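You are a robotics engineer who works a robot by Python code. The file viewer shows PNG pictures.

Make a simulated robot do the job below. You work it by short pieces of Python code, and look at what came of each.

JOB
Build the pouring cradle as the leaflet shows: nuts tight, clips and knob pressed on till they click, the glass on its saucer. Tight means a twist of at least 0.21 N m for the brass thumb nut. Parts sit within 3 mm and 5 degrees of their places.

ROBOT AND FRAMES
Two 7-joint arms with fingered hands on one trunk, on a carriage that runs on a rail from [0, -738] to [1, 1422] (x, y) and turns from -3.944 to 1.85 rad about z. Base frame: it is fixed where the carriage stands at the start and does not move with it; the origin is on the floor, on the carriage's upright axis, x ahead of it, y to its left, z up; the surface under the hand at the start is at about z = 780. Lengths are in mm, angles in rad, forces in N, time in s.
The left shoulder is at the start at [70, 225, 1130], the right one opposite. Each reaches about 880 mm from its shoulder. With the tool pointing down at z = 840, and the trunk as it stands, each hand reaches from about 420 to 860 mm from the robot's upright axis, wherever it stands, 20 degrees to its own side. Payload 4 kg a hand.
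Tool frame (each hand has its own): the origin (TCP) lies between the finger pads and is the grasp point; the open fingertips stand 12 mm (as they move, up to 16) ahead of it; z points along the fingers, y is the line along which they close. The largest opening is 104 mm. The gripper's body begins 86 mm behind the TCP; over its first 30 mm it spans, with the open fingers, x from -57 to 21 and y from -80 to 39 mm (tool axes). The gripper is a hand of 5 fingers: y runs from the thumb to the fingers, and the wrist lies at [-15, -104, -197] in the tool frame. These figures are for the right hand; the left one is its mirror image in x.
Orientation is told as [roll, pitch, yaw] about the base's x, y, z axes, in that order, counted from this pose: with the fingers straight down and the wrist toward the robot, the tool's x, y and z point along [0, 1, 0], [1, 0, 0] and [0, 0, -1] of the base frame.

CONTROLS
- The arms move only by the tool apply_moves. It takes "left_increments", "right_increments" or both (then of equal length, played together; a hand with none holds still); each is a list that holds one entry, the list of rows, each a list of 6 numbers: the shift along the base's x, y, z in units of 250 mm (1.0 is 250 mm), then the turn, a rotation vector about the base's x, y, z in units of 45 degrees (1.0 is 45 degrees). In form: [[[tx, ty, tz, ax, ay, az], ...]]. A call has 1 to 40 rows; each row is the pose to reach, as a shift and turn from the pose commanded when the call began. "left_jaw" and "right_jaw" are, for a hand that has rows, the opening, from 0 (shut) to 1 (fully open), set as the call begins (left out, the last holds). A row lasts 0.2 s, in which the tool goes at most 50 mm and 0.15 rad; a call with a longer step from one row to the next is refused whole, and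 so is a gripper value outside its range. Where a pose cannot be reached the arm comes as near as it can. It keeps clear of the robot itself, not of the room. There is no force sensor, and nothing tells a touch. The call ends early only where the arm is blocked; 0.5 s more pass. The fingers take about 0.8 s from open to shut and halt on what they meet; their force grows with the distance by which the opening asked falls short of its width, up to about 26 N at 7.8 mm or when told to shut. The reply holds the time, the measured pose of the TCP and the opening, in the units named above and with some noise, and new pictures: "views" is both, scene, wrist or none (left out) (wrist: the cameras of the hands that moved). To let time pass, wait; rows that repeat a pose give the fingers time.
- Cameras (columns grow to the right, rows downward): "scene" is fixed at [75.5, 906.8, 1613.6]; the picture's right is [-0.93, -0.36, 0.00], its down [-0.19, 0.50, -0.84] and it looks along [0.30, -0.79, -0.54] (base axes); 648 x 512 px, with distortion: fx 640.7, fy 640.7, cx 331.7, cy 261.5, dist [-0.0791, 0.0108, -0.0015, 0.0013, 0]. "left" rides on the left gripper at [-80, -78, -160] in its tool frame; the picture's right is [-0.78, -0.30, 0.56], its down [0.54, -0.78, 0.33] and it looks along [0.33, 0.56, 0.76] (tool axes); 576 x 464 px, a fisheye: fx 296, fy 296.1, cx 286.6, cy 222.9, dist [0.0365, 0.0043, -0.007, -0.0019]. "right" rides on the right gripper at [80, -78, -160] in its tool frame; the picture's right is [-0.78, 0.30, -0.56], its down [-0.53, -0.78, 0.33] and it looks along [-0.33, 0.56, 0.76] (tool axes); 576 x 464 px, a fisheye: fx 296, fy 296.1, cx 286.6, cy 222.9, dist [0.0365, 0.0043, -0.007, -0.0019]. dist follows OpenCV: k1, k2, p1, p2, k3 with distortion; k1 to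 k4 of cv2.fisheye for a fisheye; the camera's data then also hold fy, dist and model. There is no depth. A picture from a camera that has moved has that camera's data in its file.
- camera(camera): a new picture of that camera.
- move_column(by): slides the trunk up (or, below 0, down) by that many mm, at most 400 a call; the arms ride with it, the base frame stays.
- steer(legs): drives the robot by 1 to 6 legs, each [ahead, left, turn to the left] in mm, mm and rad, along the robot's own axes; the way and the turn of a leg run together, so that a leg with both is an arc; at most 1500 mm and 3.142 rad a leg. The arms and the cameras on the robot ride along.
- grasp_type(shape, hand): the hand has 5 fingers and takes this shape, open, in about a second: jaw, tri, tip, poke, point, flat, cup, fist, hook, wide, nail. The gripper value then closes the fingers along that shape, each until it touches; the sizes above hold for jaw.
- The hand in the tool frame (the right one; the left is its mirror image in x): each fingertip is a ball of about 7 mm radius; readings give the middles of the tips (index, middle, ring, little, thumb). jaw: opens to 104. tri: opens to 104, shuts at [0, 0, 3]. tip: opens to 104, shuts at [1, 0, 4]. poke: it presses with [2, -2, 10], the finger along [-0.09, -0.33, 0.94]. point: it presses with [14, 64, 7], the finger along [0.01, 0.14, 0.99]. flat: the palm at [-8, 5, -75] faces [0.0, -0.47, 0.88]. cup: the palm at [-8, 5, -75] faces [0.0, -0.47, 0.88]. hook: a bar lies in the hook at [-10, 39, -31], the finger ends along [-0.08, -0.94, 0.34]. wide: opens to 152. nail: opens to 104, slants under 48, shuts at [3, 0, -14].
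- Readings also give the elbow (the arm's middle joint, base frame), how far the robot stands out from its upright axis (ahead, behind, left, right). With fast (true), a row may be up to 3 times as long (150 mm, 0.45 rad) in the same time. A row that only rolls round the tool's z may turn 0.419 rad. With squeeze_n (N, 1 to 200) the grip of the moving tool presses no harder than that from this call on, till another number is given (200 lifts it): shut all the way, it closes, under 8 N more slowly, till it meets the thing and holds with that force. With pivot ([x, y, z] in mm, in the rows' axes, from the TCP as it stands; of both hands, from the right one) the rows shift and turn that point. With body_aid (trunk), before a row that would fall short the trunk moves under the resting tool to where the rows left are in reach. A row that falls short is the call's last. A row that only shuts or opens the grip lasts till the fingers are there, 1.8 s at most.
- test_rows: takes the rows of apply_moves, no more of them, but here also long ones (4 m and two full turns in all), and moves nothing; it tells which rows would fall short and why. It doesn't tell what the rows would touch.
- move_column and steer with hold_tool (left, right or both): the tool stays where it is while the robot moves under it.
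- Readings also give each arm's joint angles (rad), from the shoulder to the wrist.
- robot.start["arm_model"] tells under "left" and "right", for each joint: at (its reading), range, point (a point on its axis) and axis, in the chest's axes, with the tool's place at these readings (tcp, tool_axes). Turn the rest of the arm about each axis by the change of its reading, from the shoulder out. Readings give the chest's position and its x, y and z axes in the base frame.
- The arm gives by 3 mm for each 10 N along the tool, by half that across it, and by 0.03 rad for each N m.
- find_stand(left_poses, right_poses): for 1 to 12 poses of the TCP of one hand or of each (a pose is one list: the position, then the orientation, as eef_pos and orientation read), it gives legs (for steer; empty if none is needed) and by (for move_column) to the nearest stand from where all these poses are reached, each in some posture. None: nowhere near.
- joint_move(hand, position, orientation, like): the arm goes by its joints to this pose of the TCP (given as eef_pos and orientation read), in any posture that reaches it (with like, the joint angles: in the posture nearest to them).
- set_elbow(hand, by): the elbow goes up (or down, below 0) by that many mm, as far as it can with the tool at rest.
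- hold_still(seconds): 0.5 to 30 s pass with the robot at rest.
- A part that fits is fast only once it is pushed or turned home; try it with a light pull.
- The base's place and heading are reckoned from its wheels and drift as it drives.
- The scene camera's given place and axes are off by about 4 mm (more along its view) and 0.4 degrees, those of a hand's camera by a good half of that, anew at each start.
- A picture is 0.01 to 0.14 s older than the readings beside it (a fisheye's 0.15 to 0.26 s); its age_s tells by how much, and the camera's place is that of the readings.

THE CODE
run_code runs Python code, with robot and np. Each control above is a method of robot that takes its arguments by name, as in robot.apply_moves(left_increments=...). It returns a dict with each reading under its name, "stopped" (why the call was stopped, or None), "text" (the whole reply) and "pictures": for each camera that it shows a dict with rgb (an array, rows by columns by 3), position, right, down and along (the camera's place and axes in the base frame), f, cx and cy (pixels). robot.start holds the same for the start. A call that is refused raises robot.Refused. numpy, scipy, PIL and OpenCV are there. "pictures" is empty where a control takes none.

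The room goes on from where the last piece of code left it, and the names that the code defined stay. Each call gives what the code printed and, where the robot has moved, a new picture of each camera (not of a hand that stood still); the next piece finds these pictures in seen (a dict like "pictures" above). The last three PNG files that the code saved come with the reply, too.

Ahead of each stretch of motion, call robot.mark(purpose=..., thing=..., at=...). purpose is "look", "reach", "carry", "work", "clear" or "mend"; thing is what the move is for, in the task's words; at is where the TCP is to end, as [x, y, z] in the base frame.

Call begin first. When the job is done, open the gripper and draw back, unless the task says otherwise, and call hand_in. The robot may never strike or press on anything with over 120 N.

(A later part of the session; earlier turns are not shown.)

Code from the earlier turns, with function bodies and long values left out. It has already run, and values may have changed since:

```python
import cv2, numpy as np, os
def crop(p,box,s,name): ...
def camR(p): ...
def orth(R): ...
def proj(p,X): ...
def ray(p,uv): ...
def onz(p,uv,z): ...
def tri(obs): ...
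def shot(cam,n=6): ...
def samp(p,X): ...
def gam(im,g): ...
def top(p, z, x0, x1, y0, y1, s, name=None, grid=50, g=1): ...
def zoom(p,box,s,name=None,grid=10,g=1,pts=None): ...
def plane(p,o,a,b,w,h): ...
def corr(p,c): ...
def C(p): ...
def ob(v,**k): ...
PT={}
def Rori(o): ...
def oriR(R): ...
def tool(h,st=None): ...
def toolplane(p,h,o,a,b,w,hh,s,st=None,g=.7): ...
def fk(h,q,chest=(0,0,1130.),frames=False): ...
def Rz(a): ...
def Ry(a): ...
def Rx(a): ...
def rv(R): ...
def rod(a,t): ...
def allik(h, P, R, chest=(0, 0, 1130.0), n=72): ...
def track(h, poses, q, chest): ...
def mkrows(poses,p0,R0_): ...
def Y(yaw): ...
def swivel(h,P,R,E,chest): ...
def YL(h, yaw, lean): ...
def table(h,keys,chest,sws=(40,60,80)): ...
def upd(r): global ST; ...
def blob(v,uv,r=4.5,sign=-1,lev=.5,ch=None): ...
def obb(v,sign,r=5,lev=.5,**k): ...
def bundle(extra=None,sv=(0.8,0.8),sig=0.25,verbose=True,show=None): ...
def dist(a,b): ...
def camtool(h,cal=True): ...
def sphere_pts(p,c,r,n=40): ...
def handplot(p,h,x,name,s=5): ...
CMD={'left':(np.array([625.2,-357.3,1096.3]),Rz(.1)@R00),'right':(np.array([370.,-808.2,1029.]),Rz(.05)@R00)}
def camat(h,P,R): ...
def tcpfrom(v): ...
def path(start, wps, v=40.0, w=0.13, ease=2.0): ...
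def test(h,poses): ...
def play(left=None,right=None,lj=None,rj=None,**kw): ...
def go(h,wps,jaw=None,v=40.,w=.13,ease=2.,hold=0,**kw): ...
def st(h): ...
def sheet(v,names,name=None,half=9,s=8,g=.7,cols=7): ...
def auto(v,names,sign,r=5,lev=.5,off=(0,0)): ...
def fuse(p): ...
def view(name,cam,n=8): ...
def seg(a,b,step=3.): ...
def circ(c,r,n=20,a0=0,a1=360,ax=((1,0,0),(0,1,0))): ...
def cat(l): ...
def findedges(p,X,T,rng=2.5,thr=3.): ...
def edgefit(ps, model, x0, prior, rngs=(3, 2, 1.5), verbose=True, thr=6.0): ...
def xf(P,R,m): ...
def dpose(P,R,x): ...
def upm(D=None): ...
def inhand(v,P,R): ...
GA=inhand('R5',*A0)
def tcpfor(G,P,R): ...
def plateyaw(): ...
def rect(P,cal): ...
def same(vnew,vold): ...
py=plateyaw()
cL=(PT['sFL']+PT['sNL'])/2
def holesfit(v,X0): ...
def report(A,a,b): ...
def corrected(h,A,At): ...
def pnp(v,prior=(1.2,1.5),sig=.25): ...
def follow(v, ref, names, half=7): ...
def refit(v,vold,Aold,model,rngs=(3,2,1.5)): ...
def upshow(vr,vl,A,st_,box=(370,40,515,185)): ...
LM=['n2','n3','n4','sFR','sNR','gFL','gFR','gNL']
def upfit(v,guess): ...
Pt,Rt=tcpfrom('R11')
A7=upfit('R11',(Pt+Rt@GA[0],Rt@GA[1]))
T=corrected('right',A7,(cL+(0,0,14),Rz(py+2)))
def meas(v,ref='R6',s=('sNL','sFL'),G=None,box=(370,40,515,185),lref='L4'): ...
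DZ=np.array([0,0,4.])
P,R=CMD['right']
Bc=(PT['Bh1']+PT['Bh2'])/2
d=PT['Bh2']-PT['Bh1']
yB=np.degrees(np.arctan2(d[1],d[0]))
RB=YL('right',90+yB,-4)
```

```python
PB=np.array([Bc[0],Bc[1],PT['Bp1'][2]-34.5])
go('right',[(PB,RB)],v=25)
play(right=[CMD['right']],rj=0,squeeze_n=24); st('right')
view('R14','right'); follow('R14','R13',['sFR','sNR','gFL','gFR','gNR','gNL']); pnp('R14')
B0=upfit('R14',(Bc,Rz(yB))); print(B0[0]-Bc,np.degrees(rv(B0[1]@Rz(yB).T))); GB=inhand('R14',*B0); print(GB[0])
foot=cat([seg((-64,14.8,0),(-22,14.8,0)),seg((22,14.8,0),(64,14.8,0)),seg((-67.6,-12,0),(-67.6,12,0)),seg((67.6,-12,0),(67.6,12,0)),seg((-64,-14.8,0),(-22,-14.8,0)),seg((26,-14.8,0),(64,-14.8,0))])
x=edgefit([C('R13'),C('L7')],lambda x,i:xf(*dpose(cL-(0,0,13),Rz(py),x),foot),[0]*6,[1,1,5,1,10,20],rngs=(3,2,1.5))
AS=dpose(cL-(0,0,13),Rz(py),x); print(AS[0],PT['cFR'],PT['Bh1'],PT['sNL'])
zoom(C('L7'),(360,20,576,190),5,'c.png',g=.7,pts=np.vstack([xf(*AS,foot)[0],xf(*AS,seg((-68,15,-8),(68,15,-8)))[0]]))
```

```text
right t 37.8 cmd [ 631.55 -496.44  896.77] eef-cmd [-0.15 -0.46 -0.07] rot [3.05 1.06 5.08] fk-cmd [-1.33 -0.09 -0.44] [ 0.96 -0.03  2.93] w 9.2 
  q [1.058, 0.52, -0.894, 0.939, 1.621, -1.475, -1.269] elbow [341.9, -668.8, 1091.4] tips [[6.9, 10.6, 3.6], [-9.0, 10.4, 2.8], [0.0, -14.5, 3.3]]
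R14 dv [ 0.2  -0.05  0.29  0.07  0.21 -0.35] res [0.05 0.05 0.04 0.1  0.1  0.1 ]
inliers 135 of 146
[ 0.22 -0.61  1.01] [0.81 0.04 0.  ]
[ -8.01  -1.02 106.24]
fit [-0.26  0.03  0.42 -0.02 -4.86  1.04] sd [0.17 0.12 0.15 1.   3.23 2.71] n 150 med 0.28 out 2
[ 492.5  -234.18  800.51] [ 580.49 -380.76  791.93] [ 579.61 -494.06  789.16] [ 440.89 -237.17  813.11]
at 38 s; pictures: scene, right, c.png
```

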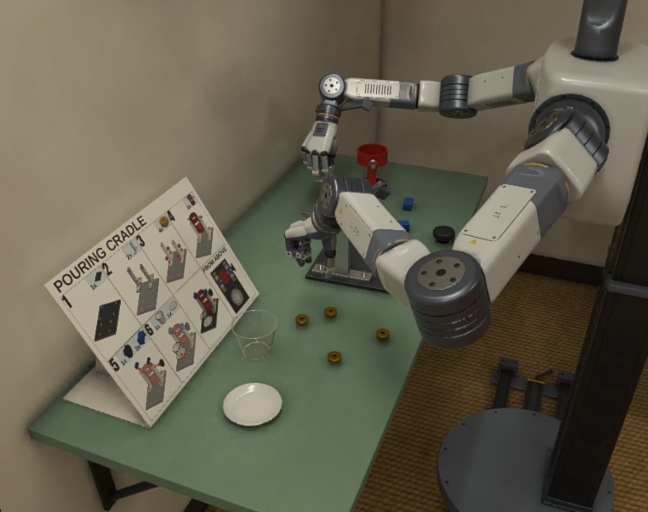

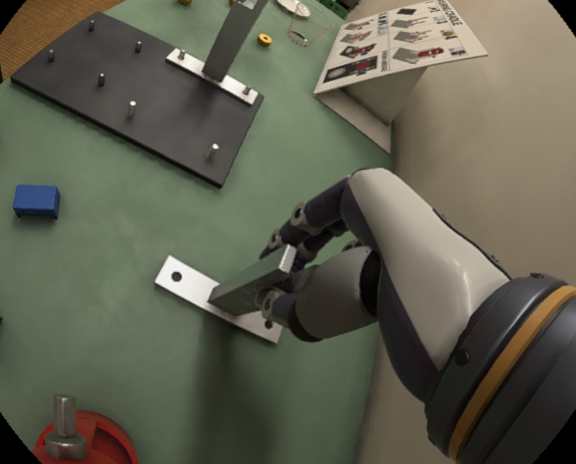

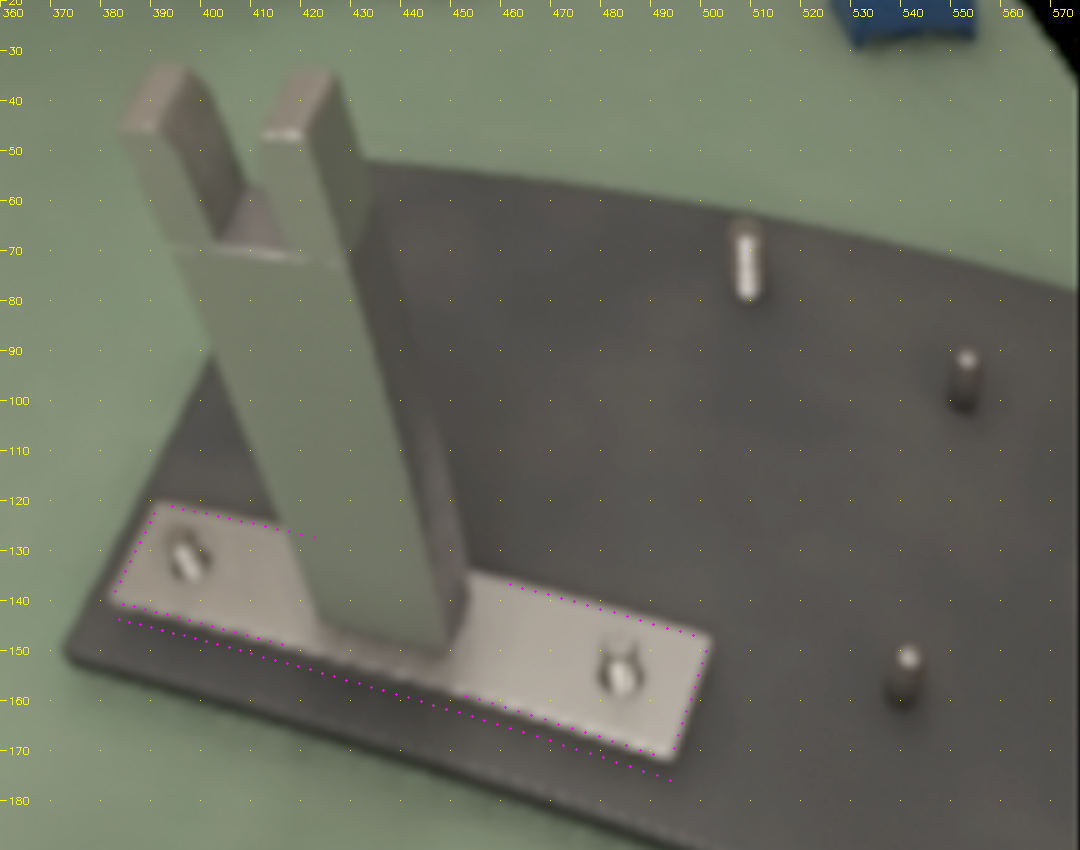

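```python
cR=(PT['sFR']+PT['sNR'])/2
H=tcpfor(GB,cR+(0,0,15),Rz(py)); P0_,R0_=CMD['right']
ps=path(CMD['right'],[(P0_+(0,0,52),R0_,20),(H[0]+(0,0,12),H[1],30),(H[0],H[1],12)]); print(len(ps),test('right',ps))
robot.mark(purpose='carry',thing='second upright',at=list(H[0]-(0,0,27)))
play(right=ps+[ps[-1]]*2); st('right')
LM=['n1','n2','n3','n4','gFL','gFR','gNL','gNR']; DZ=np.zeros(3)
B1=meas('R15',ref='R13',s=('sNR','sFR'),G=GB,box=(400,0,545,145))
```

```text
13 every row is in reach
right t 40.9 cmd [ 499.04 -355.95  934.6 ] eef-cmd [-0.84  0.05  2.6 ] rot [ 1.98 -3.66 -0.25] fk-cmd [-0.06  0.5   0.41] [-0.   -1.56 -1.91] w 7.3 
  q [0.932, 0.565, -0.951, 1.656, 1.525, -1.396, -0.733] elbow [312.2, -680.6, 1062.0] tips [[7.8, 9.6, 5.4], [-9.2, 10.4, 3.5], [0.1, -14.5, 3.6]]
lost n1 0.45
lost n2 0.5
lost n3 0.69
R15 dv [-0.11  0.13  1.08 -0.4   0.62  0.07] res [0.32 0.2  0.44 0.17 0.13]
inliers 134 of 146
near hole-stud [ 0.55 -4.05  8.32] far [ 0.51 -2.59  8.19] rot [-2.5  -0.09  0.82]
in hand [-0.87 -4.37  7.92] [-2.58  0.05  0.88] tcp-cmd [-0.33  0.97  1.17] [ 1.27 -2.33 -1.14]
at 41 s; pictures: scene, right, a.png
```

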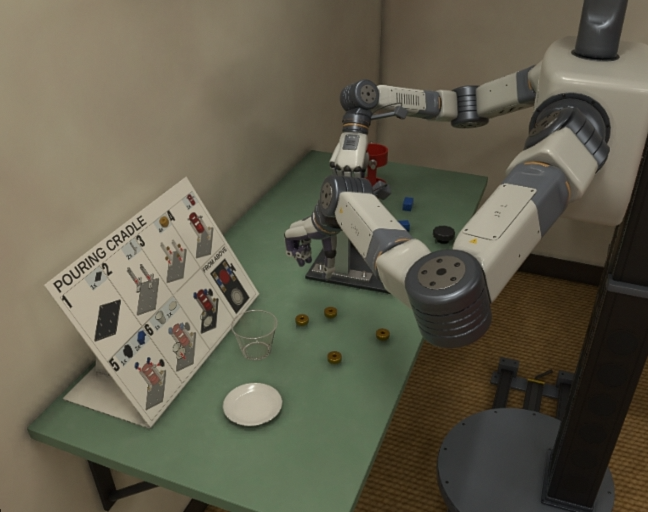

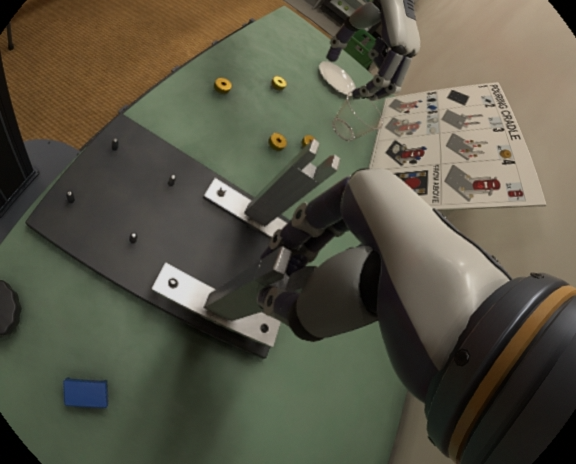

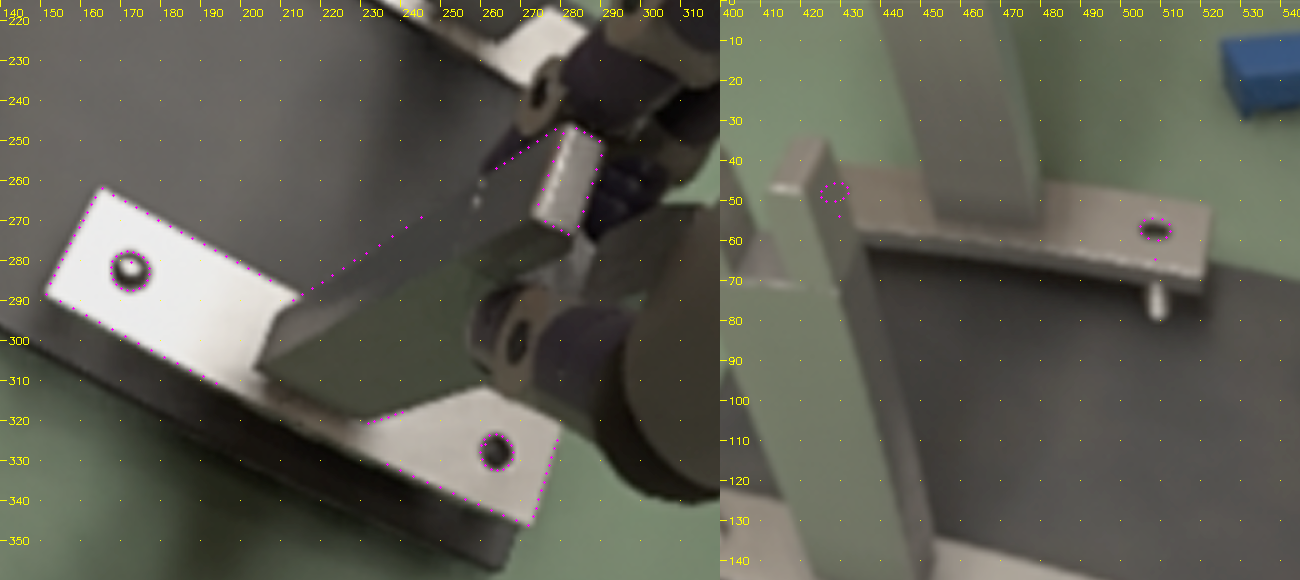

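```python
T=corrected('right',B1,(cR+(0,0,10.3),Rz(py)))
go('right',[T],v=2,w=.015,ease=1,hold=1); st('right')
DZ=np.array([0,0,8.]); LM=['n4','gFL','gFR','gNL','gNR']
B2=meas('R16',ref='R15',s=('sNR','sFR'),G=GB,box=(400,0,545,145))
```

```text
right t 42.3 cmd [ 498.73 -357.56  936.79] eef-cmd [0.37 0.96 0.21] rot [-1.89 -1.08 -0.09] fk-cmd [ 0.69  0.23 -1.18] [-1.62  1.8  -2.34] w 7.0 
  q [0.909, 0.581, -0.927, 1.658, 1.55, -1.372, -0.75] elbow [307.5, -682.8, 1062.3] tips [[9.0, 10.3, 5.1], [-9.8, 10.8, 1.5], [0.1, -14.5, 3.6]]
R16 dv [-0.96 -0.16  0.42 -2.73 -0.01  1.06] res [0.49 0.16 0.27 0.07 0.17]
inliers 134 of 146
near hole-stud [ 0.22 -3.64  8.17] far [ 0.18 -2.32  8.22] rot [-1.   -0.09  0.73]
in hand [-1.1  -6.    7.91] [-3.3  -0.21  1.7 ] tcp-cmd [-0.09  0.11 -0.85] [-3.58  0.55 -2.67]
at 42 s; pictures: scene, a.png
```

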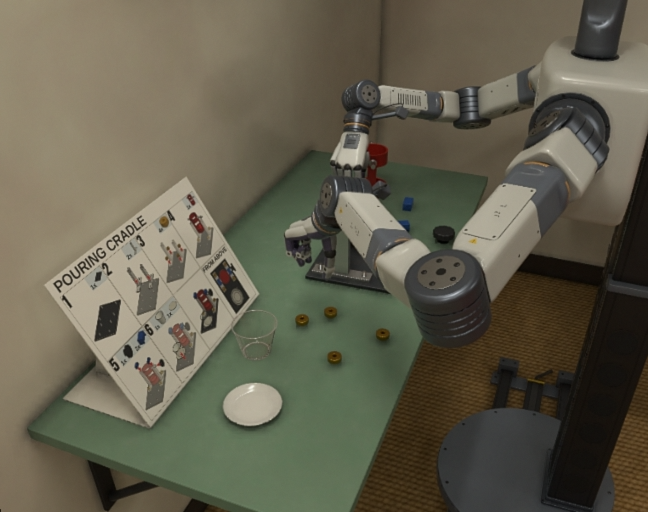

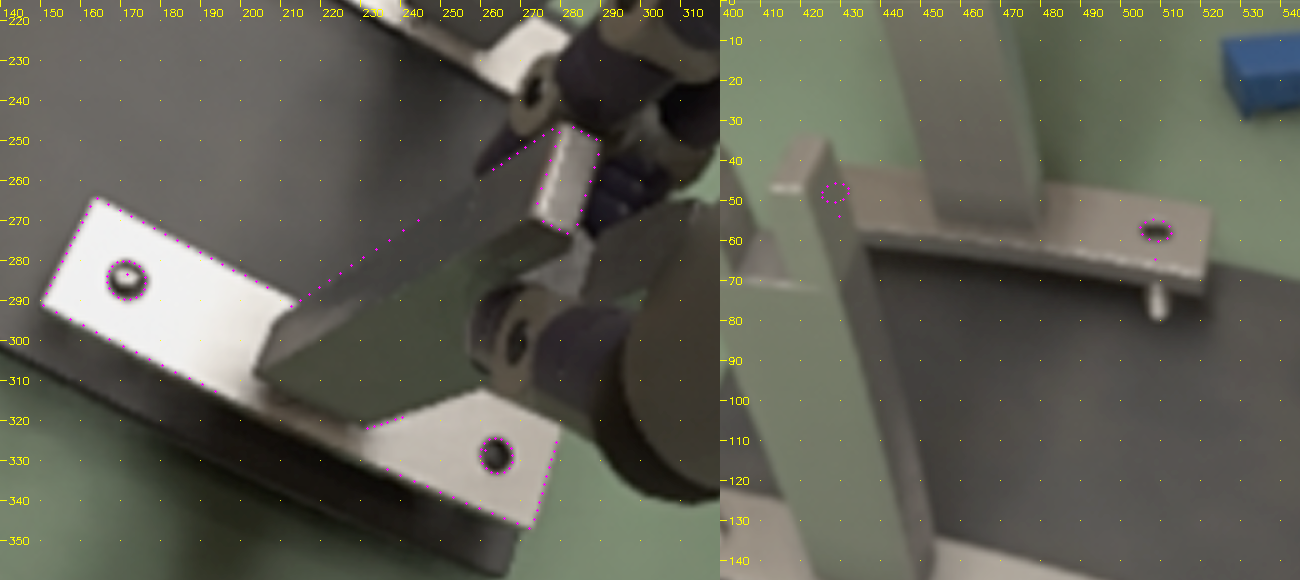

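```python
P,R=CMD['right']
go('right',[(P+(0,0,2.5),R)],v=1,ease=1,hold=1); st('right')
B3=meas('R17',ref='R15',s=('sNR','sFR'),G=GB,box=(400,0,545,145))
```

```text
right t 43.5 cmd [ 498.73 -357.56  939.29] eef-cmd [-0.03  0.06  0.91] rot [-0.03  2.01  1.01] fk-cmd [-0.87 -0.67 -2.06] [-1.62  2.69 -0.84] w 6.9 
  q [0.909, 0.585, -0.925, 1.665, 1.553, -1.375, -0.747] elbow [308.0, -684.7, 1061.6] tips [[9.0, 10.3, 5.1], [-9.8, 10.8, 1.5], [0.7, -15.8, 2.9]]
R17 dv [-0.01  0.14  1.79 -0.6   0.76  0.17] res [0.29 0.19 0.43 0.13 0.13]
inliers 128 of 146
near hole-stud [-1.87 -1.66 10.16] far [-1.93 -0.14  8.36] rot [-0.25  0.98  0.85]
in hand [ 0.87 -4.56  8.54] [-2.7   0.78  1.69] tcp-cmd [ 0.01  0.51 -1.83] [-0.76  1.63 -0.  ]
at 44 s; pictures: scene, a.png
```

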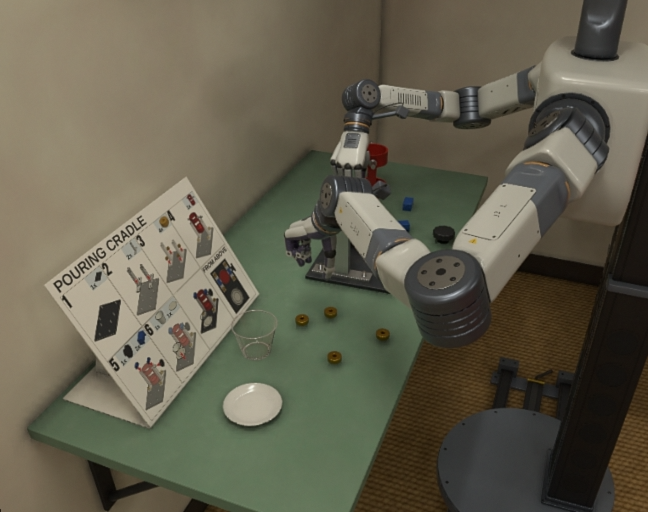

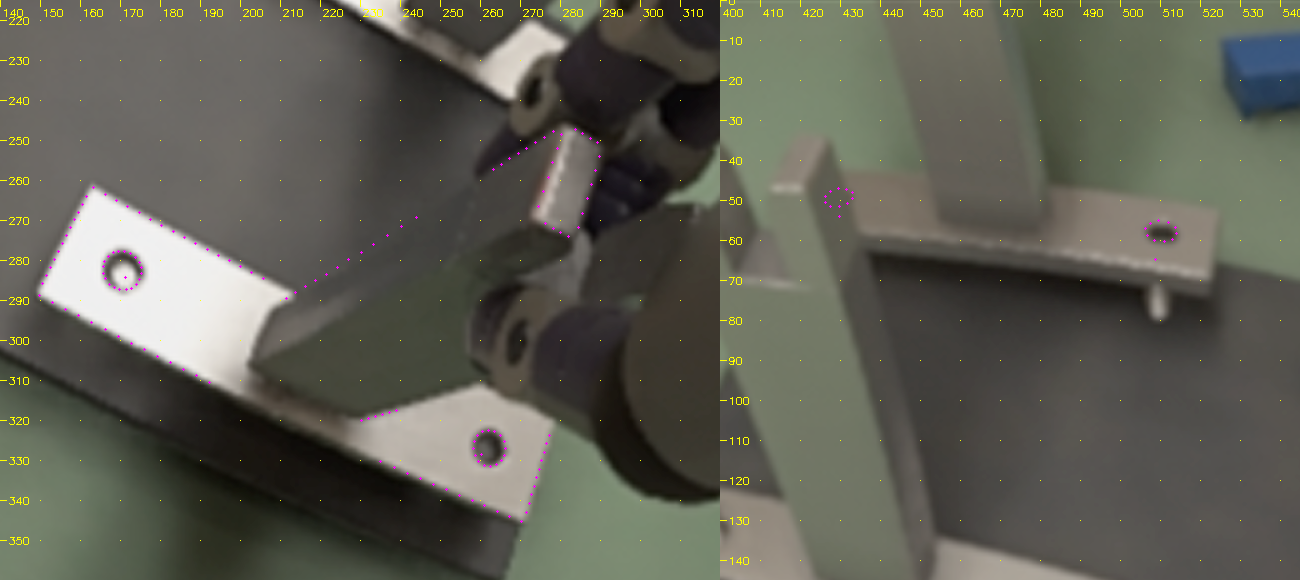

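```python
T=corrected('right',B3,(cR+(0,0,9.8),Rz(py)))
go('right',[T],v=2,w=.015,ease=1,hold=1); st('right')
B4=meas('R18',ref='R15',s=('sNR','sFR'),G=GB,box=(400,0,545,145))
```

```text
right t 44.4 cmd [ 498.65 -357.16  939.83] eef-cmd [-0.25  0.66  0.27] rot [0.31 4.24 2.28] fk-cmd [ 0.51 -0.36 -1.72] [ 0.37  1.51 -0.45] w 6.2 
  q [0.902, 0.592, -0.92, 1.682, 1.538, -1.356, -0.737] elbow [306.4, -689.5, 1057.6] tips [[10.5, 10.0, 3.6], [-10.2, 10.5, 3.9], [0.7, -15.8, 2.9]]
R18 dv [-0.77  0.02  0.29  0.07 -0.03 -0.41] res [0.12 0.15 0.37 0.19 0.13]
inliers 133 of 146
near hole-stud [-4.38 -4.08 11.74] far [-4.59 -0.96  9.14] rot [-0.63  1.39  1.74]
in hand [ 4.93 -6.48  8.8 ] [-3.41  2.11  3.31] tcp-cmd [-0.33 -0.11 -1.07] [0.58 2.64 1.84]
at 44 s; pictures: scene, a.png
```

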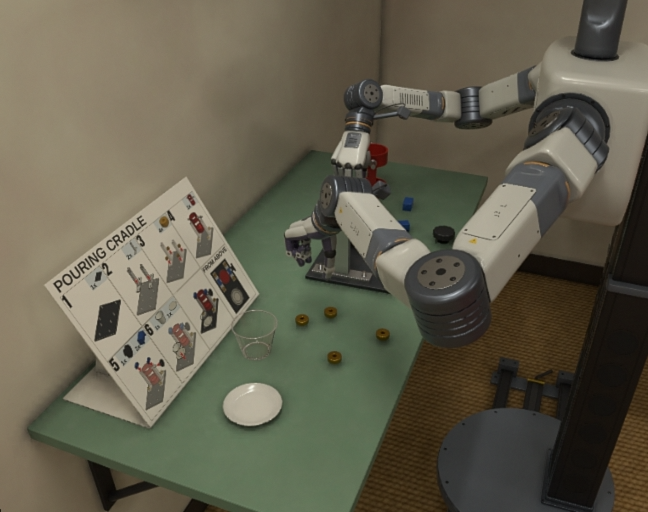

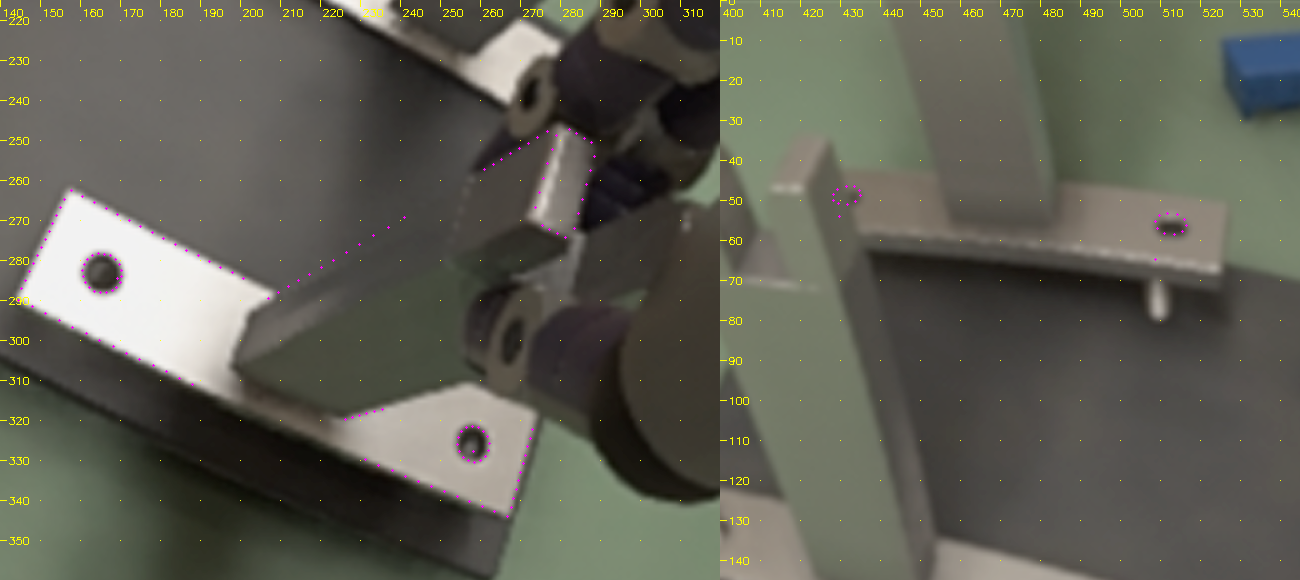

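```python
def flatfix(A,c,dz=0,dyaw=0):
    P,R=CMD['right']; e=np.degrees(rv(A[1]@Rz(py).T))[2]; dR=Rz(-e+dyaw)
    Q=np.array([c[0],c[1],A[0][2]+dz]); return Q+dR@(P-A[0]),dR@R
go('right',[flatfix(B4,cR,1,-1)],v=1.5,w=.015,ease=1,hold=3); st('right')
B5=meas('R19',ref='R15',s=('sNR','sFR'),G=GB,box=(400,0,545,145))
```

```text
right t 46.2 cmd [ 503.31 -354.8   940.83] eef-cmd [-0.41 -0.1   1.27] rot [1.52 5.2  3.15] fk-cmd [-0.29  0.43 -1.46] [2.23 4.19 4.2 ] w 6.2 
  q [0.902, 0.588, -0.918, 1.684, 1.518, -1.339, -0.693] elbow [306.4, -689.5, 1057.6] tips [[11.5, 7.7, 4.5], [-10.2, 10.5, 3.9], [-0.6, -16.0, 3.3]]
R19 dv [-0.62 -0.18  1.01 -0.18  0.32  0.23] res [0.2  0.25 0.43 0.1  0.07]
inliers 134 of 146
near hole-stud [ 1.65 -0.86 11.91] far [ 1.    6.47 10.14] rot [0.85 1.06 4.05]
in hand [ 3.25 -4.35  9.3 ] [-1.97  1.61  8.25] tcp-cmd [-0.43  0.44 -0.98] [2.02 4.84 3.89]
at 46 s; pictures: scene, right, a.png
```

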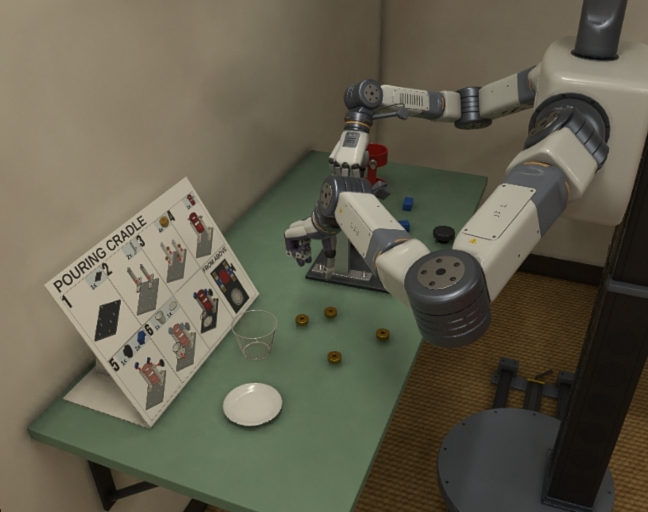

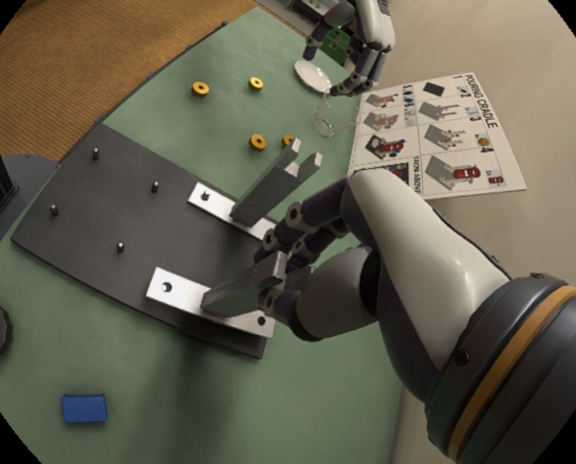

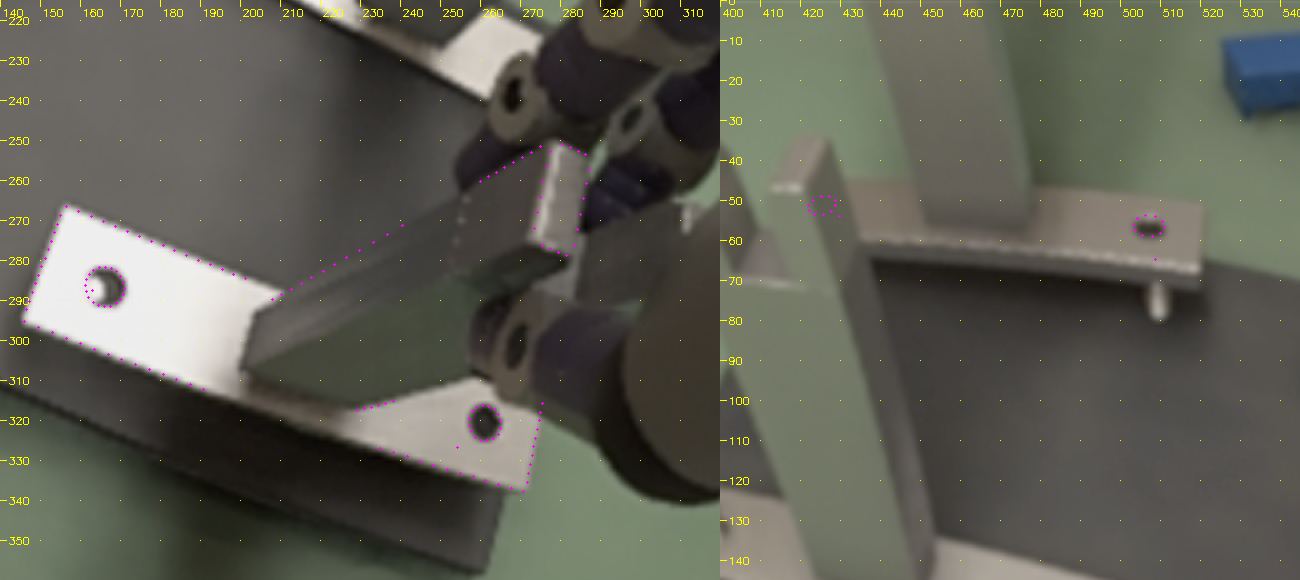

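```python
P,R=CMD['right']; dR=Rz(-5.3); Q=B5[0]+(-1.3,0,0); P1=Q+dR@(P-B5[0]); R1_=dR@R
ps=[(P+(P1-P)*.6,Rz(-3.2)@R),(P1+(0,0,-1.5),R1_),(P1+(0,0,-3.5),R1_)]+[(P1+(.06*k,-k,-3.6),R1_) for k in (.5,1.5,2.5,3.5,4.5,5.5,6.5,7)]
play(right=ps+[ps[-1]]); st('right')
B6=meas('R20',ref='R15',s=('sNR','sFR'),G=GB,box=(400,0,545,145))
```

```text
right t 48.7 cmd [ 502.47 -361.99  937.23] eef-cmd [ 0.43 -0.01  1.07] rot [4.66 1.73 1.55] fk-cmd [ 0.1   0.59 -1.35] [ 4.04  2.02 -0.71] w 7.0 
  q [0.871, 0.625, -0.906, 1.733, 1.471, -1.29, -0.602] elbow [296.9, -697.8, 1056.1] tips [[8.1, 8.8, 4.2], [-9.3, 10.3, 3.1], [1.1, -15.6, 3.0]]
R20 dv [-0.61 -0.24  1.28  0.11  0.52  0.03] res [0.32 0.26 0.48 0.15 0.21]
inliers 136 of 146
near hole-stud [2.23 7.29 8.48] far [ 2.09 -7.3   7.82] rot [ 2.54  0.33 -8.04]
in hand [ 2.5  -1.38  8.92] [-0.34  1.31  1.63] tcp-cmd [-0.12  1.5  -0.71] [5.05 1.39 0.7 ]
at 49 s; pictures: scene, right, a.png
```

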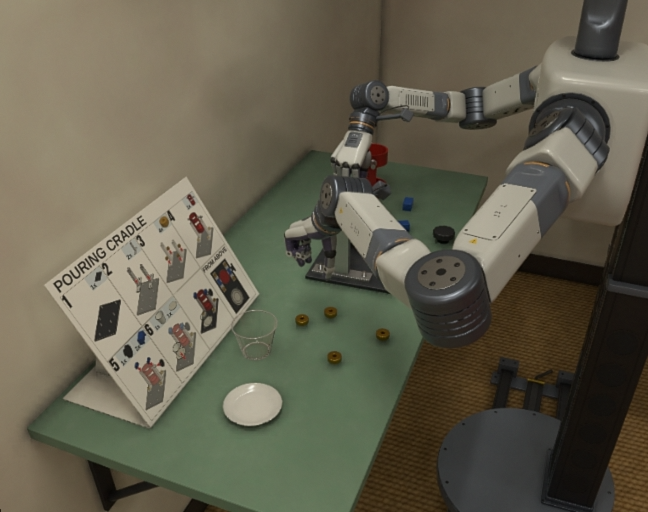

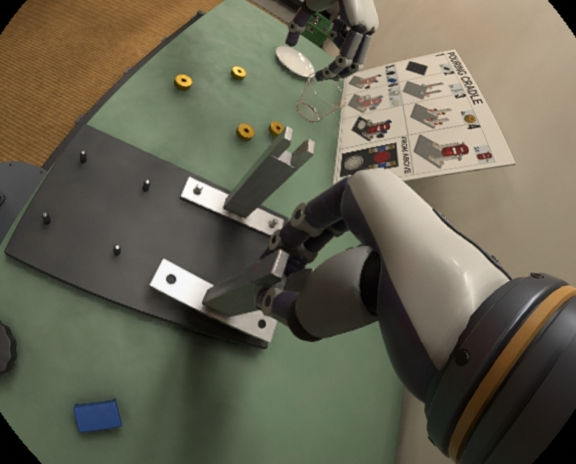

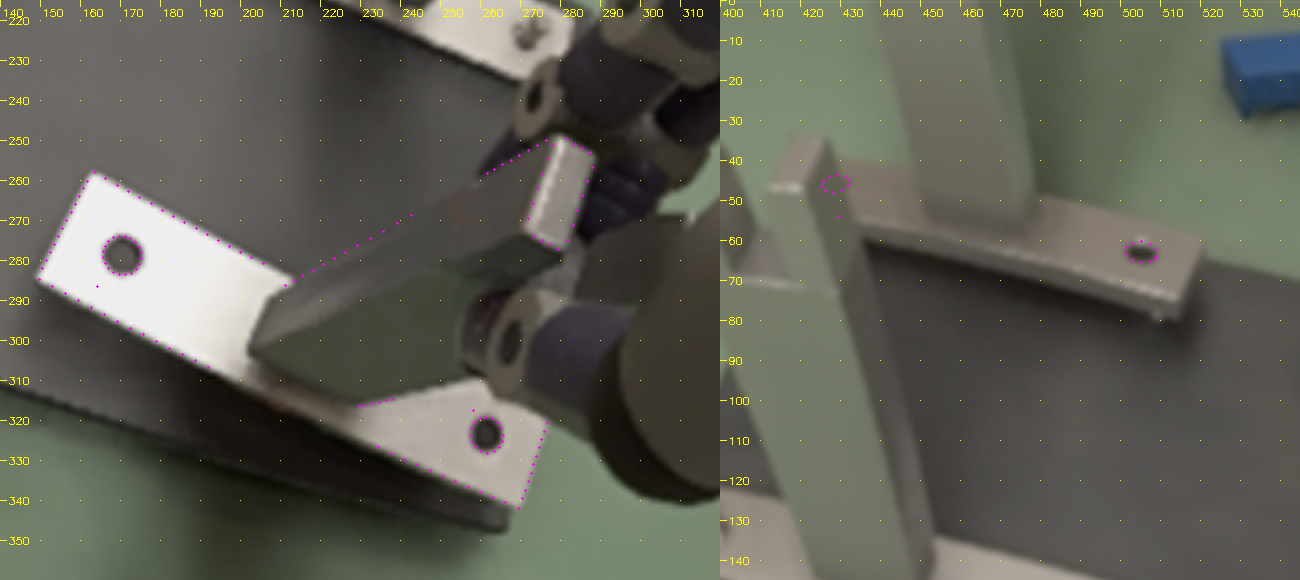

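```python
e=np.degrees(rv(B6[1]@Rz(py).T))[2]; Rg=YL('right',90+py+e,-4)
P,R=CMD['right']; Pg=np.array([B6[0][0]+.2,B6[0][1]+1.0,P[2]-1.5]); print(P,Pg,B6[0])
robot.mark(purpose='mend',thing='second upright',at=[Pg[0],Pg[1],B6[0][2]+142.3-40])
go('right',[(Pg,Rg)],v=2.5,w=.03,ease=1)
Pg2=np.array([Pg[0],Pg[1],B6[0][2]+142.3-40])
go('right',[(Pg+(0,0,-.5),Rg,.5),(Pg2,Rg,5)],jaw=19/102,ease=1); st('right')
play(right=[CMD['right']]*4,rj=8/102,squeeze_n=200); st('right')
DZ=np.array([0,0,-5.]); B7=meas('R21',ref='R15',s=('sNR','sFR'),G=GB,box=(400,0,545,145))
```

```text
[ 502.47 -361.99  937.23] [ 502.23 -357.18  935.73] [ 502.03 -358.18  821.23]
right t 51.8 cmd [ 502.23 -357.18  923.53] eef-cmd [ 1.07  0.68 -0.13] rot [-1.98  0.35 -1.66] fk-cmd [ 0.6   0.05 -1.54] [-1.48  0.07 -3.66] w 18.8 
  q [0.883, 0.592, -0.939, 1.691, 1.454, -1.314, -0.614] elbow [300.7, -687.6, 1052.4] tips [[8.5, 17.0, 3.9], [-9.3, 16.6, 4.7], [0.0, -18.3, 2.9]]
right t 53.6 cmd [ 502.23 -357.18  923.53] eef-cmd [-0.63  0.48 -0.33] rot [-1.98  0.35 -1.66] fk-cmd [-0.01  0.05 -2.41] [-1.49  2.07 -3.66] w 12.0 
  q [0.881, 0.592, -0.939, 1.691, 1.454, -1.314, -0.614] elbow [300.7, -687.6, 1052.4] tips [[9.4, 13.2, 3.6], [-8.7, 13.1, 3.6], [-0.7, -13.2, 2.7]]
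R21 dv [-0.35  0.19  0.45  0.04  0.27 -0.36] res [0.26 0.26 0.55 0.16 0.19]
inliers 131 of 146
near hole-stud [3.38 7.35 8.42] far [ 3.04 -9.41  9.02] rot [-1.7  -0.29 -9.24]
in hand [-0.06 -1.31 -6.31] [-2.32 -0.17 -0.92] tcp-cmd [-0.02  0.53 -1.48] [-1.35  0.14 -1.68]
at 54 s; pictures: scene, right, a.png
```

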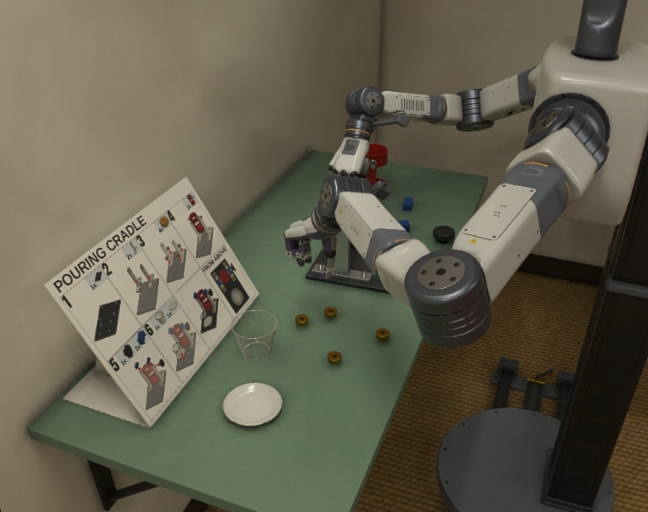

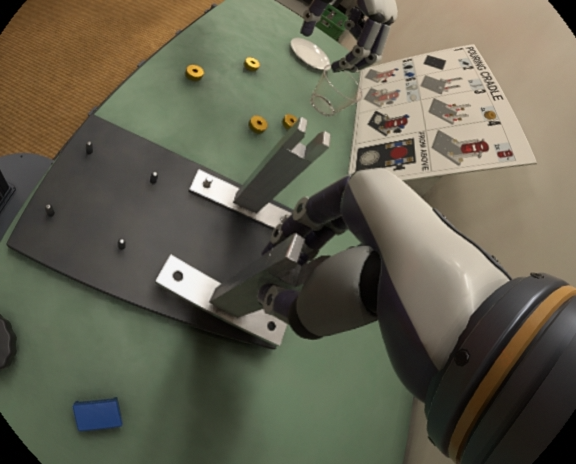

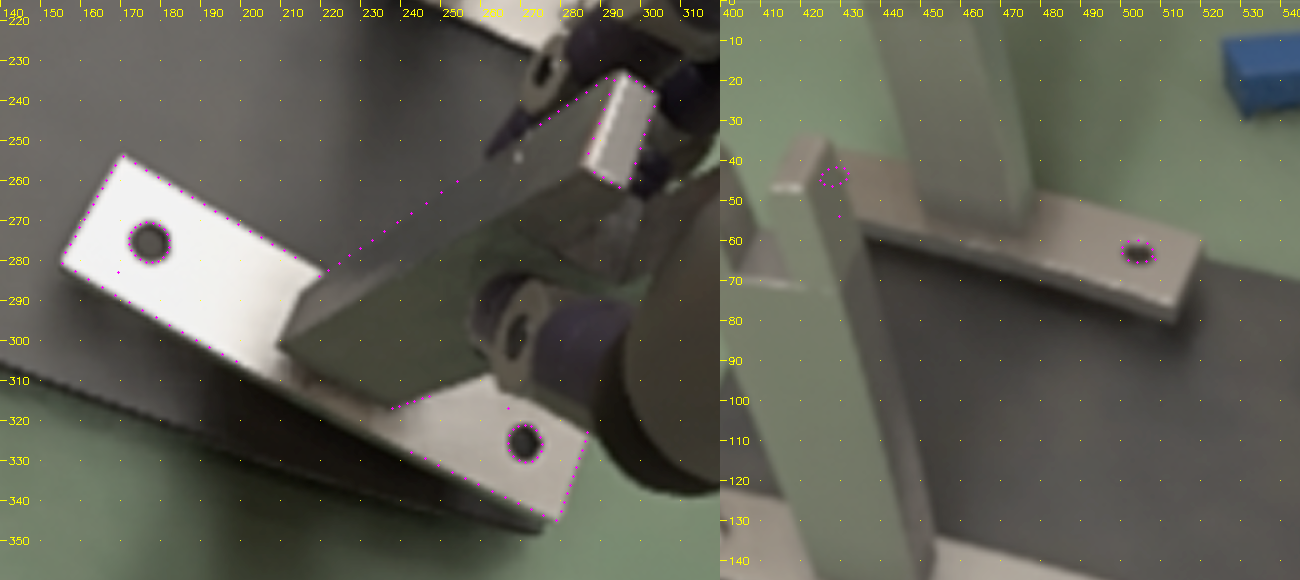

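```python
robot.mark(purpose='carry',thing='second upright',at=[499.9,-357.5,903])
P,R=CMD['right']; T=corrected('right',B7,(cR+(0,0,13.5),Rz(py)))
go('right',[(P+(0,0,4.5),R,3),T],v=2,w=.025,ease=3,hold=2); st('right')
B8=meas('R22',ref='R15',s=('sNR','sFR'),G=GB,box=(400,0,545,145))
```

```text
right t 56.7 cmd [ 499.47 -359.29  928.33] eef-cmd [0.43 0.29 0.07] rot [-1.86  1.86  1.17] fk-cmd [-1.15  0.22 -2.08] [-2.42  1.67  0.56] w 12.1 
  q [0.899, 0.571, -0.929, 1.632, 1.557, -1.388, -0.799] elbow [308.4, -681.8, 1055.0] tips [[9.4, 13.2, 3.6], [-8.7, 13.1, 3.6], [-0.7, -13.2, 2.7]]
R22 dv [-1.07  0.47  0.43 -0.61  0.29 -0.06] res [0.43 0.18 0.31 0.21 0.16]
inliers 131 of 146
near hole-stud [-0.96 -2.03 13.23] far [-1.08  0.33 12.41] rot [-0.38  0.43  1.31]
in hand [ 0.26 -1.69 -5.95] [-2.59 -0.2   0.28] tcp-cmd [-0.69  0.21 -1.8 ] [-2.31  1.29  0.51]
at 57 s; pictures: scene, right, a.png
```

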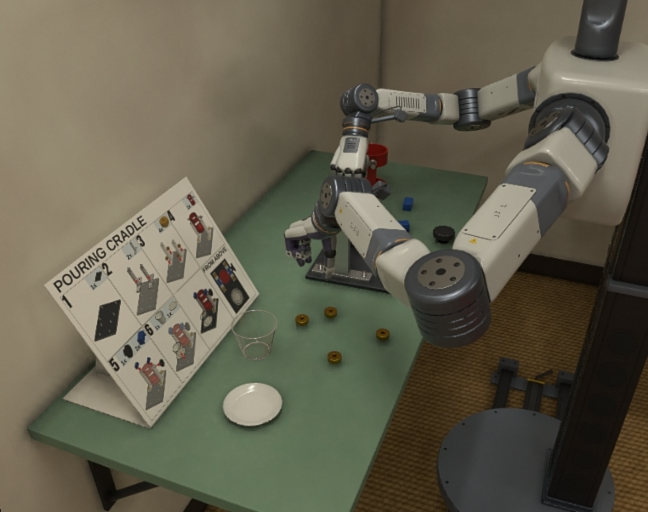

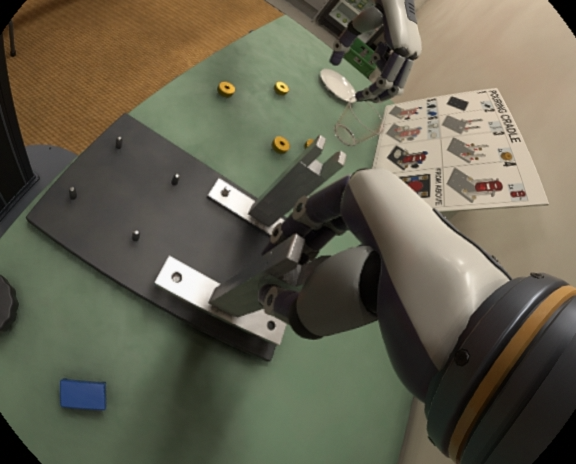

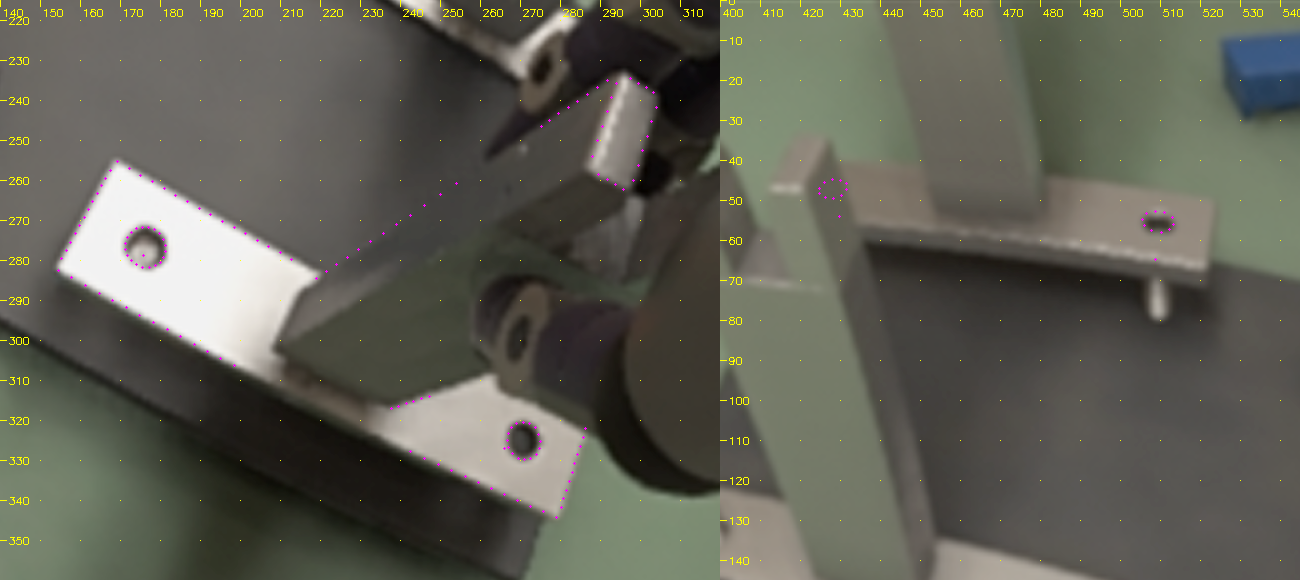

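```python
go('right',[flatfix(B8,cR,-2.3)],v=1.5,w=.015,ease=2,hold=1); st('right')
B9=meas('R23',ref='R15',s=('sNR','sFR'),G=GB,box=(400,0,545,145))
```

```text
right t 57.8 cmd [ 500.49 -358.45  926.03] eef-cmd [ 0.41 -0.45  1.37] rot [-1.76  0.9   0.05] fk-cmd [-0.2  -0.25 -2.18] [-3.13  2.89 -1.81] w 12.4 
  q [0.894, 0.572, -0.929, 1.632, 1.545, -1.374, -0.78] elbow [306.7, -684.5, 1057.5] tips [[9.4, 13.2, 3.6], [-7.9, 12.9, 4.2], [-0.7, -13.2, 2.7]]
R23 dv [-0.88  0.09 -0.2   1.2  -0.46 -3.47] res [0.14 0.11 0.54 0.23 0.32]
inliers 128 of 146
near hole-stud [-0.39 -1.43 12.29] far [-0.49  0.71 11.38] rot [-0.14  0.49  1.18]
in hand [ 0.85 -1.26 -6.08] [-2.35 -0.08  1.35] tcp-cmd [-0.57 -0.52 -0.67] [-2.38  0.93  2.59]
at 58 s; pictures: scene, a.png
```

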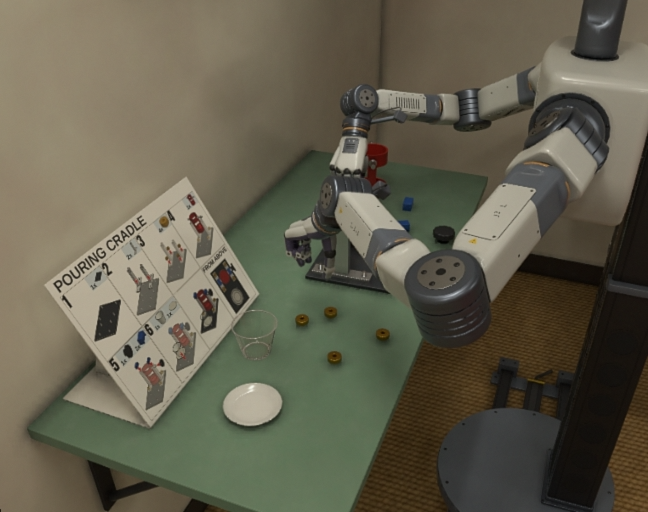

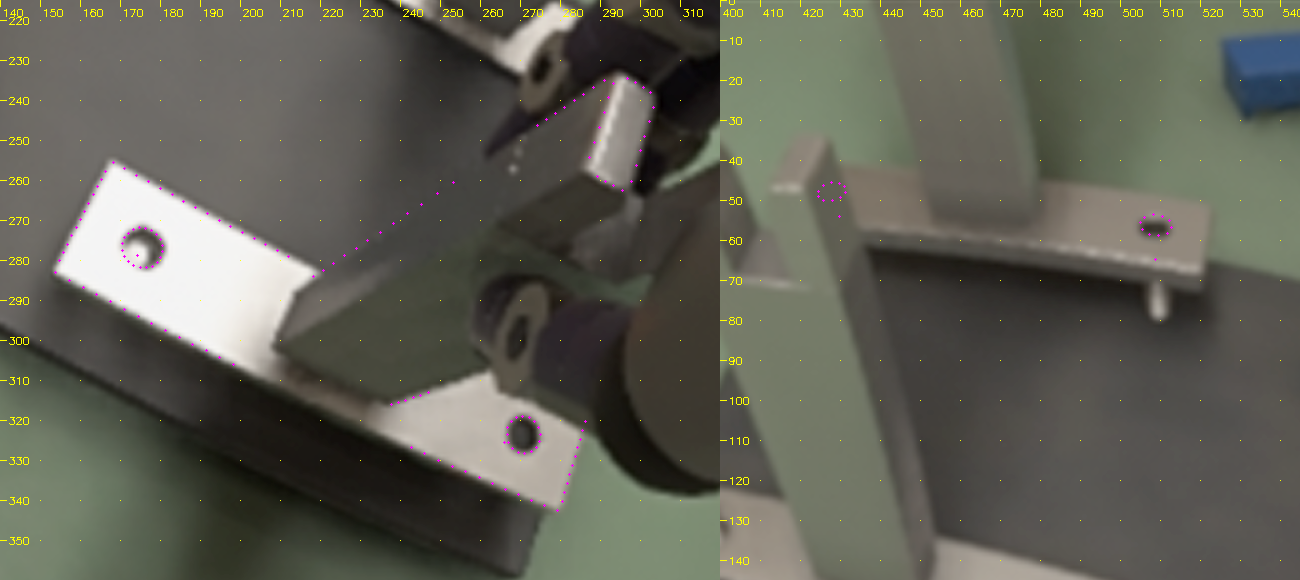

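```python
P,R=CMD['right']
ps=[(P+(.3,.2,-.5),Rz(-.9)@R),(P+(.3,.2,-1.5),Rz(-1.6)@R),(P+(.3,.2,-3),Rz(-1.9)@R),(P+(.3,.2,-4.5),Rz(-2.1)@R),(P+(.3,.2,-6),Rz(-2.3)@R)]
play(right=ps+[ps[-1]]*2); st('right')
B10=meas('R24',ref='R15',s=('sNR','sFR'),G=GB,box=(400,0,545,145))
```

```text
right t 59.3 cmd [ 500.79 -358.25  920.03] eef-cmd [ 0.01  0.75 -2.13] rot [-4.78  4.94 -3.7 ] fk-cmd [ 0.31 -0.09 -2.18] [-4.16  3.57 -4.51] w 12.4 
  q [0.878, 0.578, -0.929, 1.642, 1.52, -1.346, -0.745] elbow [304.3, -684.2, 1052.1] tips [[9.4, 13.2, 3.6], [-7.9, 12.9, 4.2], [-0.7, -13.2, 2.7]]
R24 dv [-0.33  0.35  0.29  1.33  0.06 -2.3 ] res [0.2  0.28 0.45 0.25 0.34]
inliers 126 of 146
near hole-stud [0.19 1.02 5.19] far [ 0.34 -1.24  4.32] rot [-0.55  0.46 -1.24]
in hand [ 0.65 -1.93 -6.04] [-2.7  -0.11  1.45] tcp-cmd [-0.19  0.3  -1.68] [-3.64  2.92 -1.15]
at 59 s; pictures: scene, right, a.png
```

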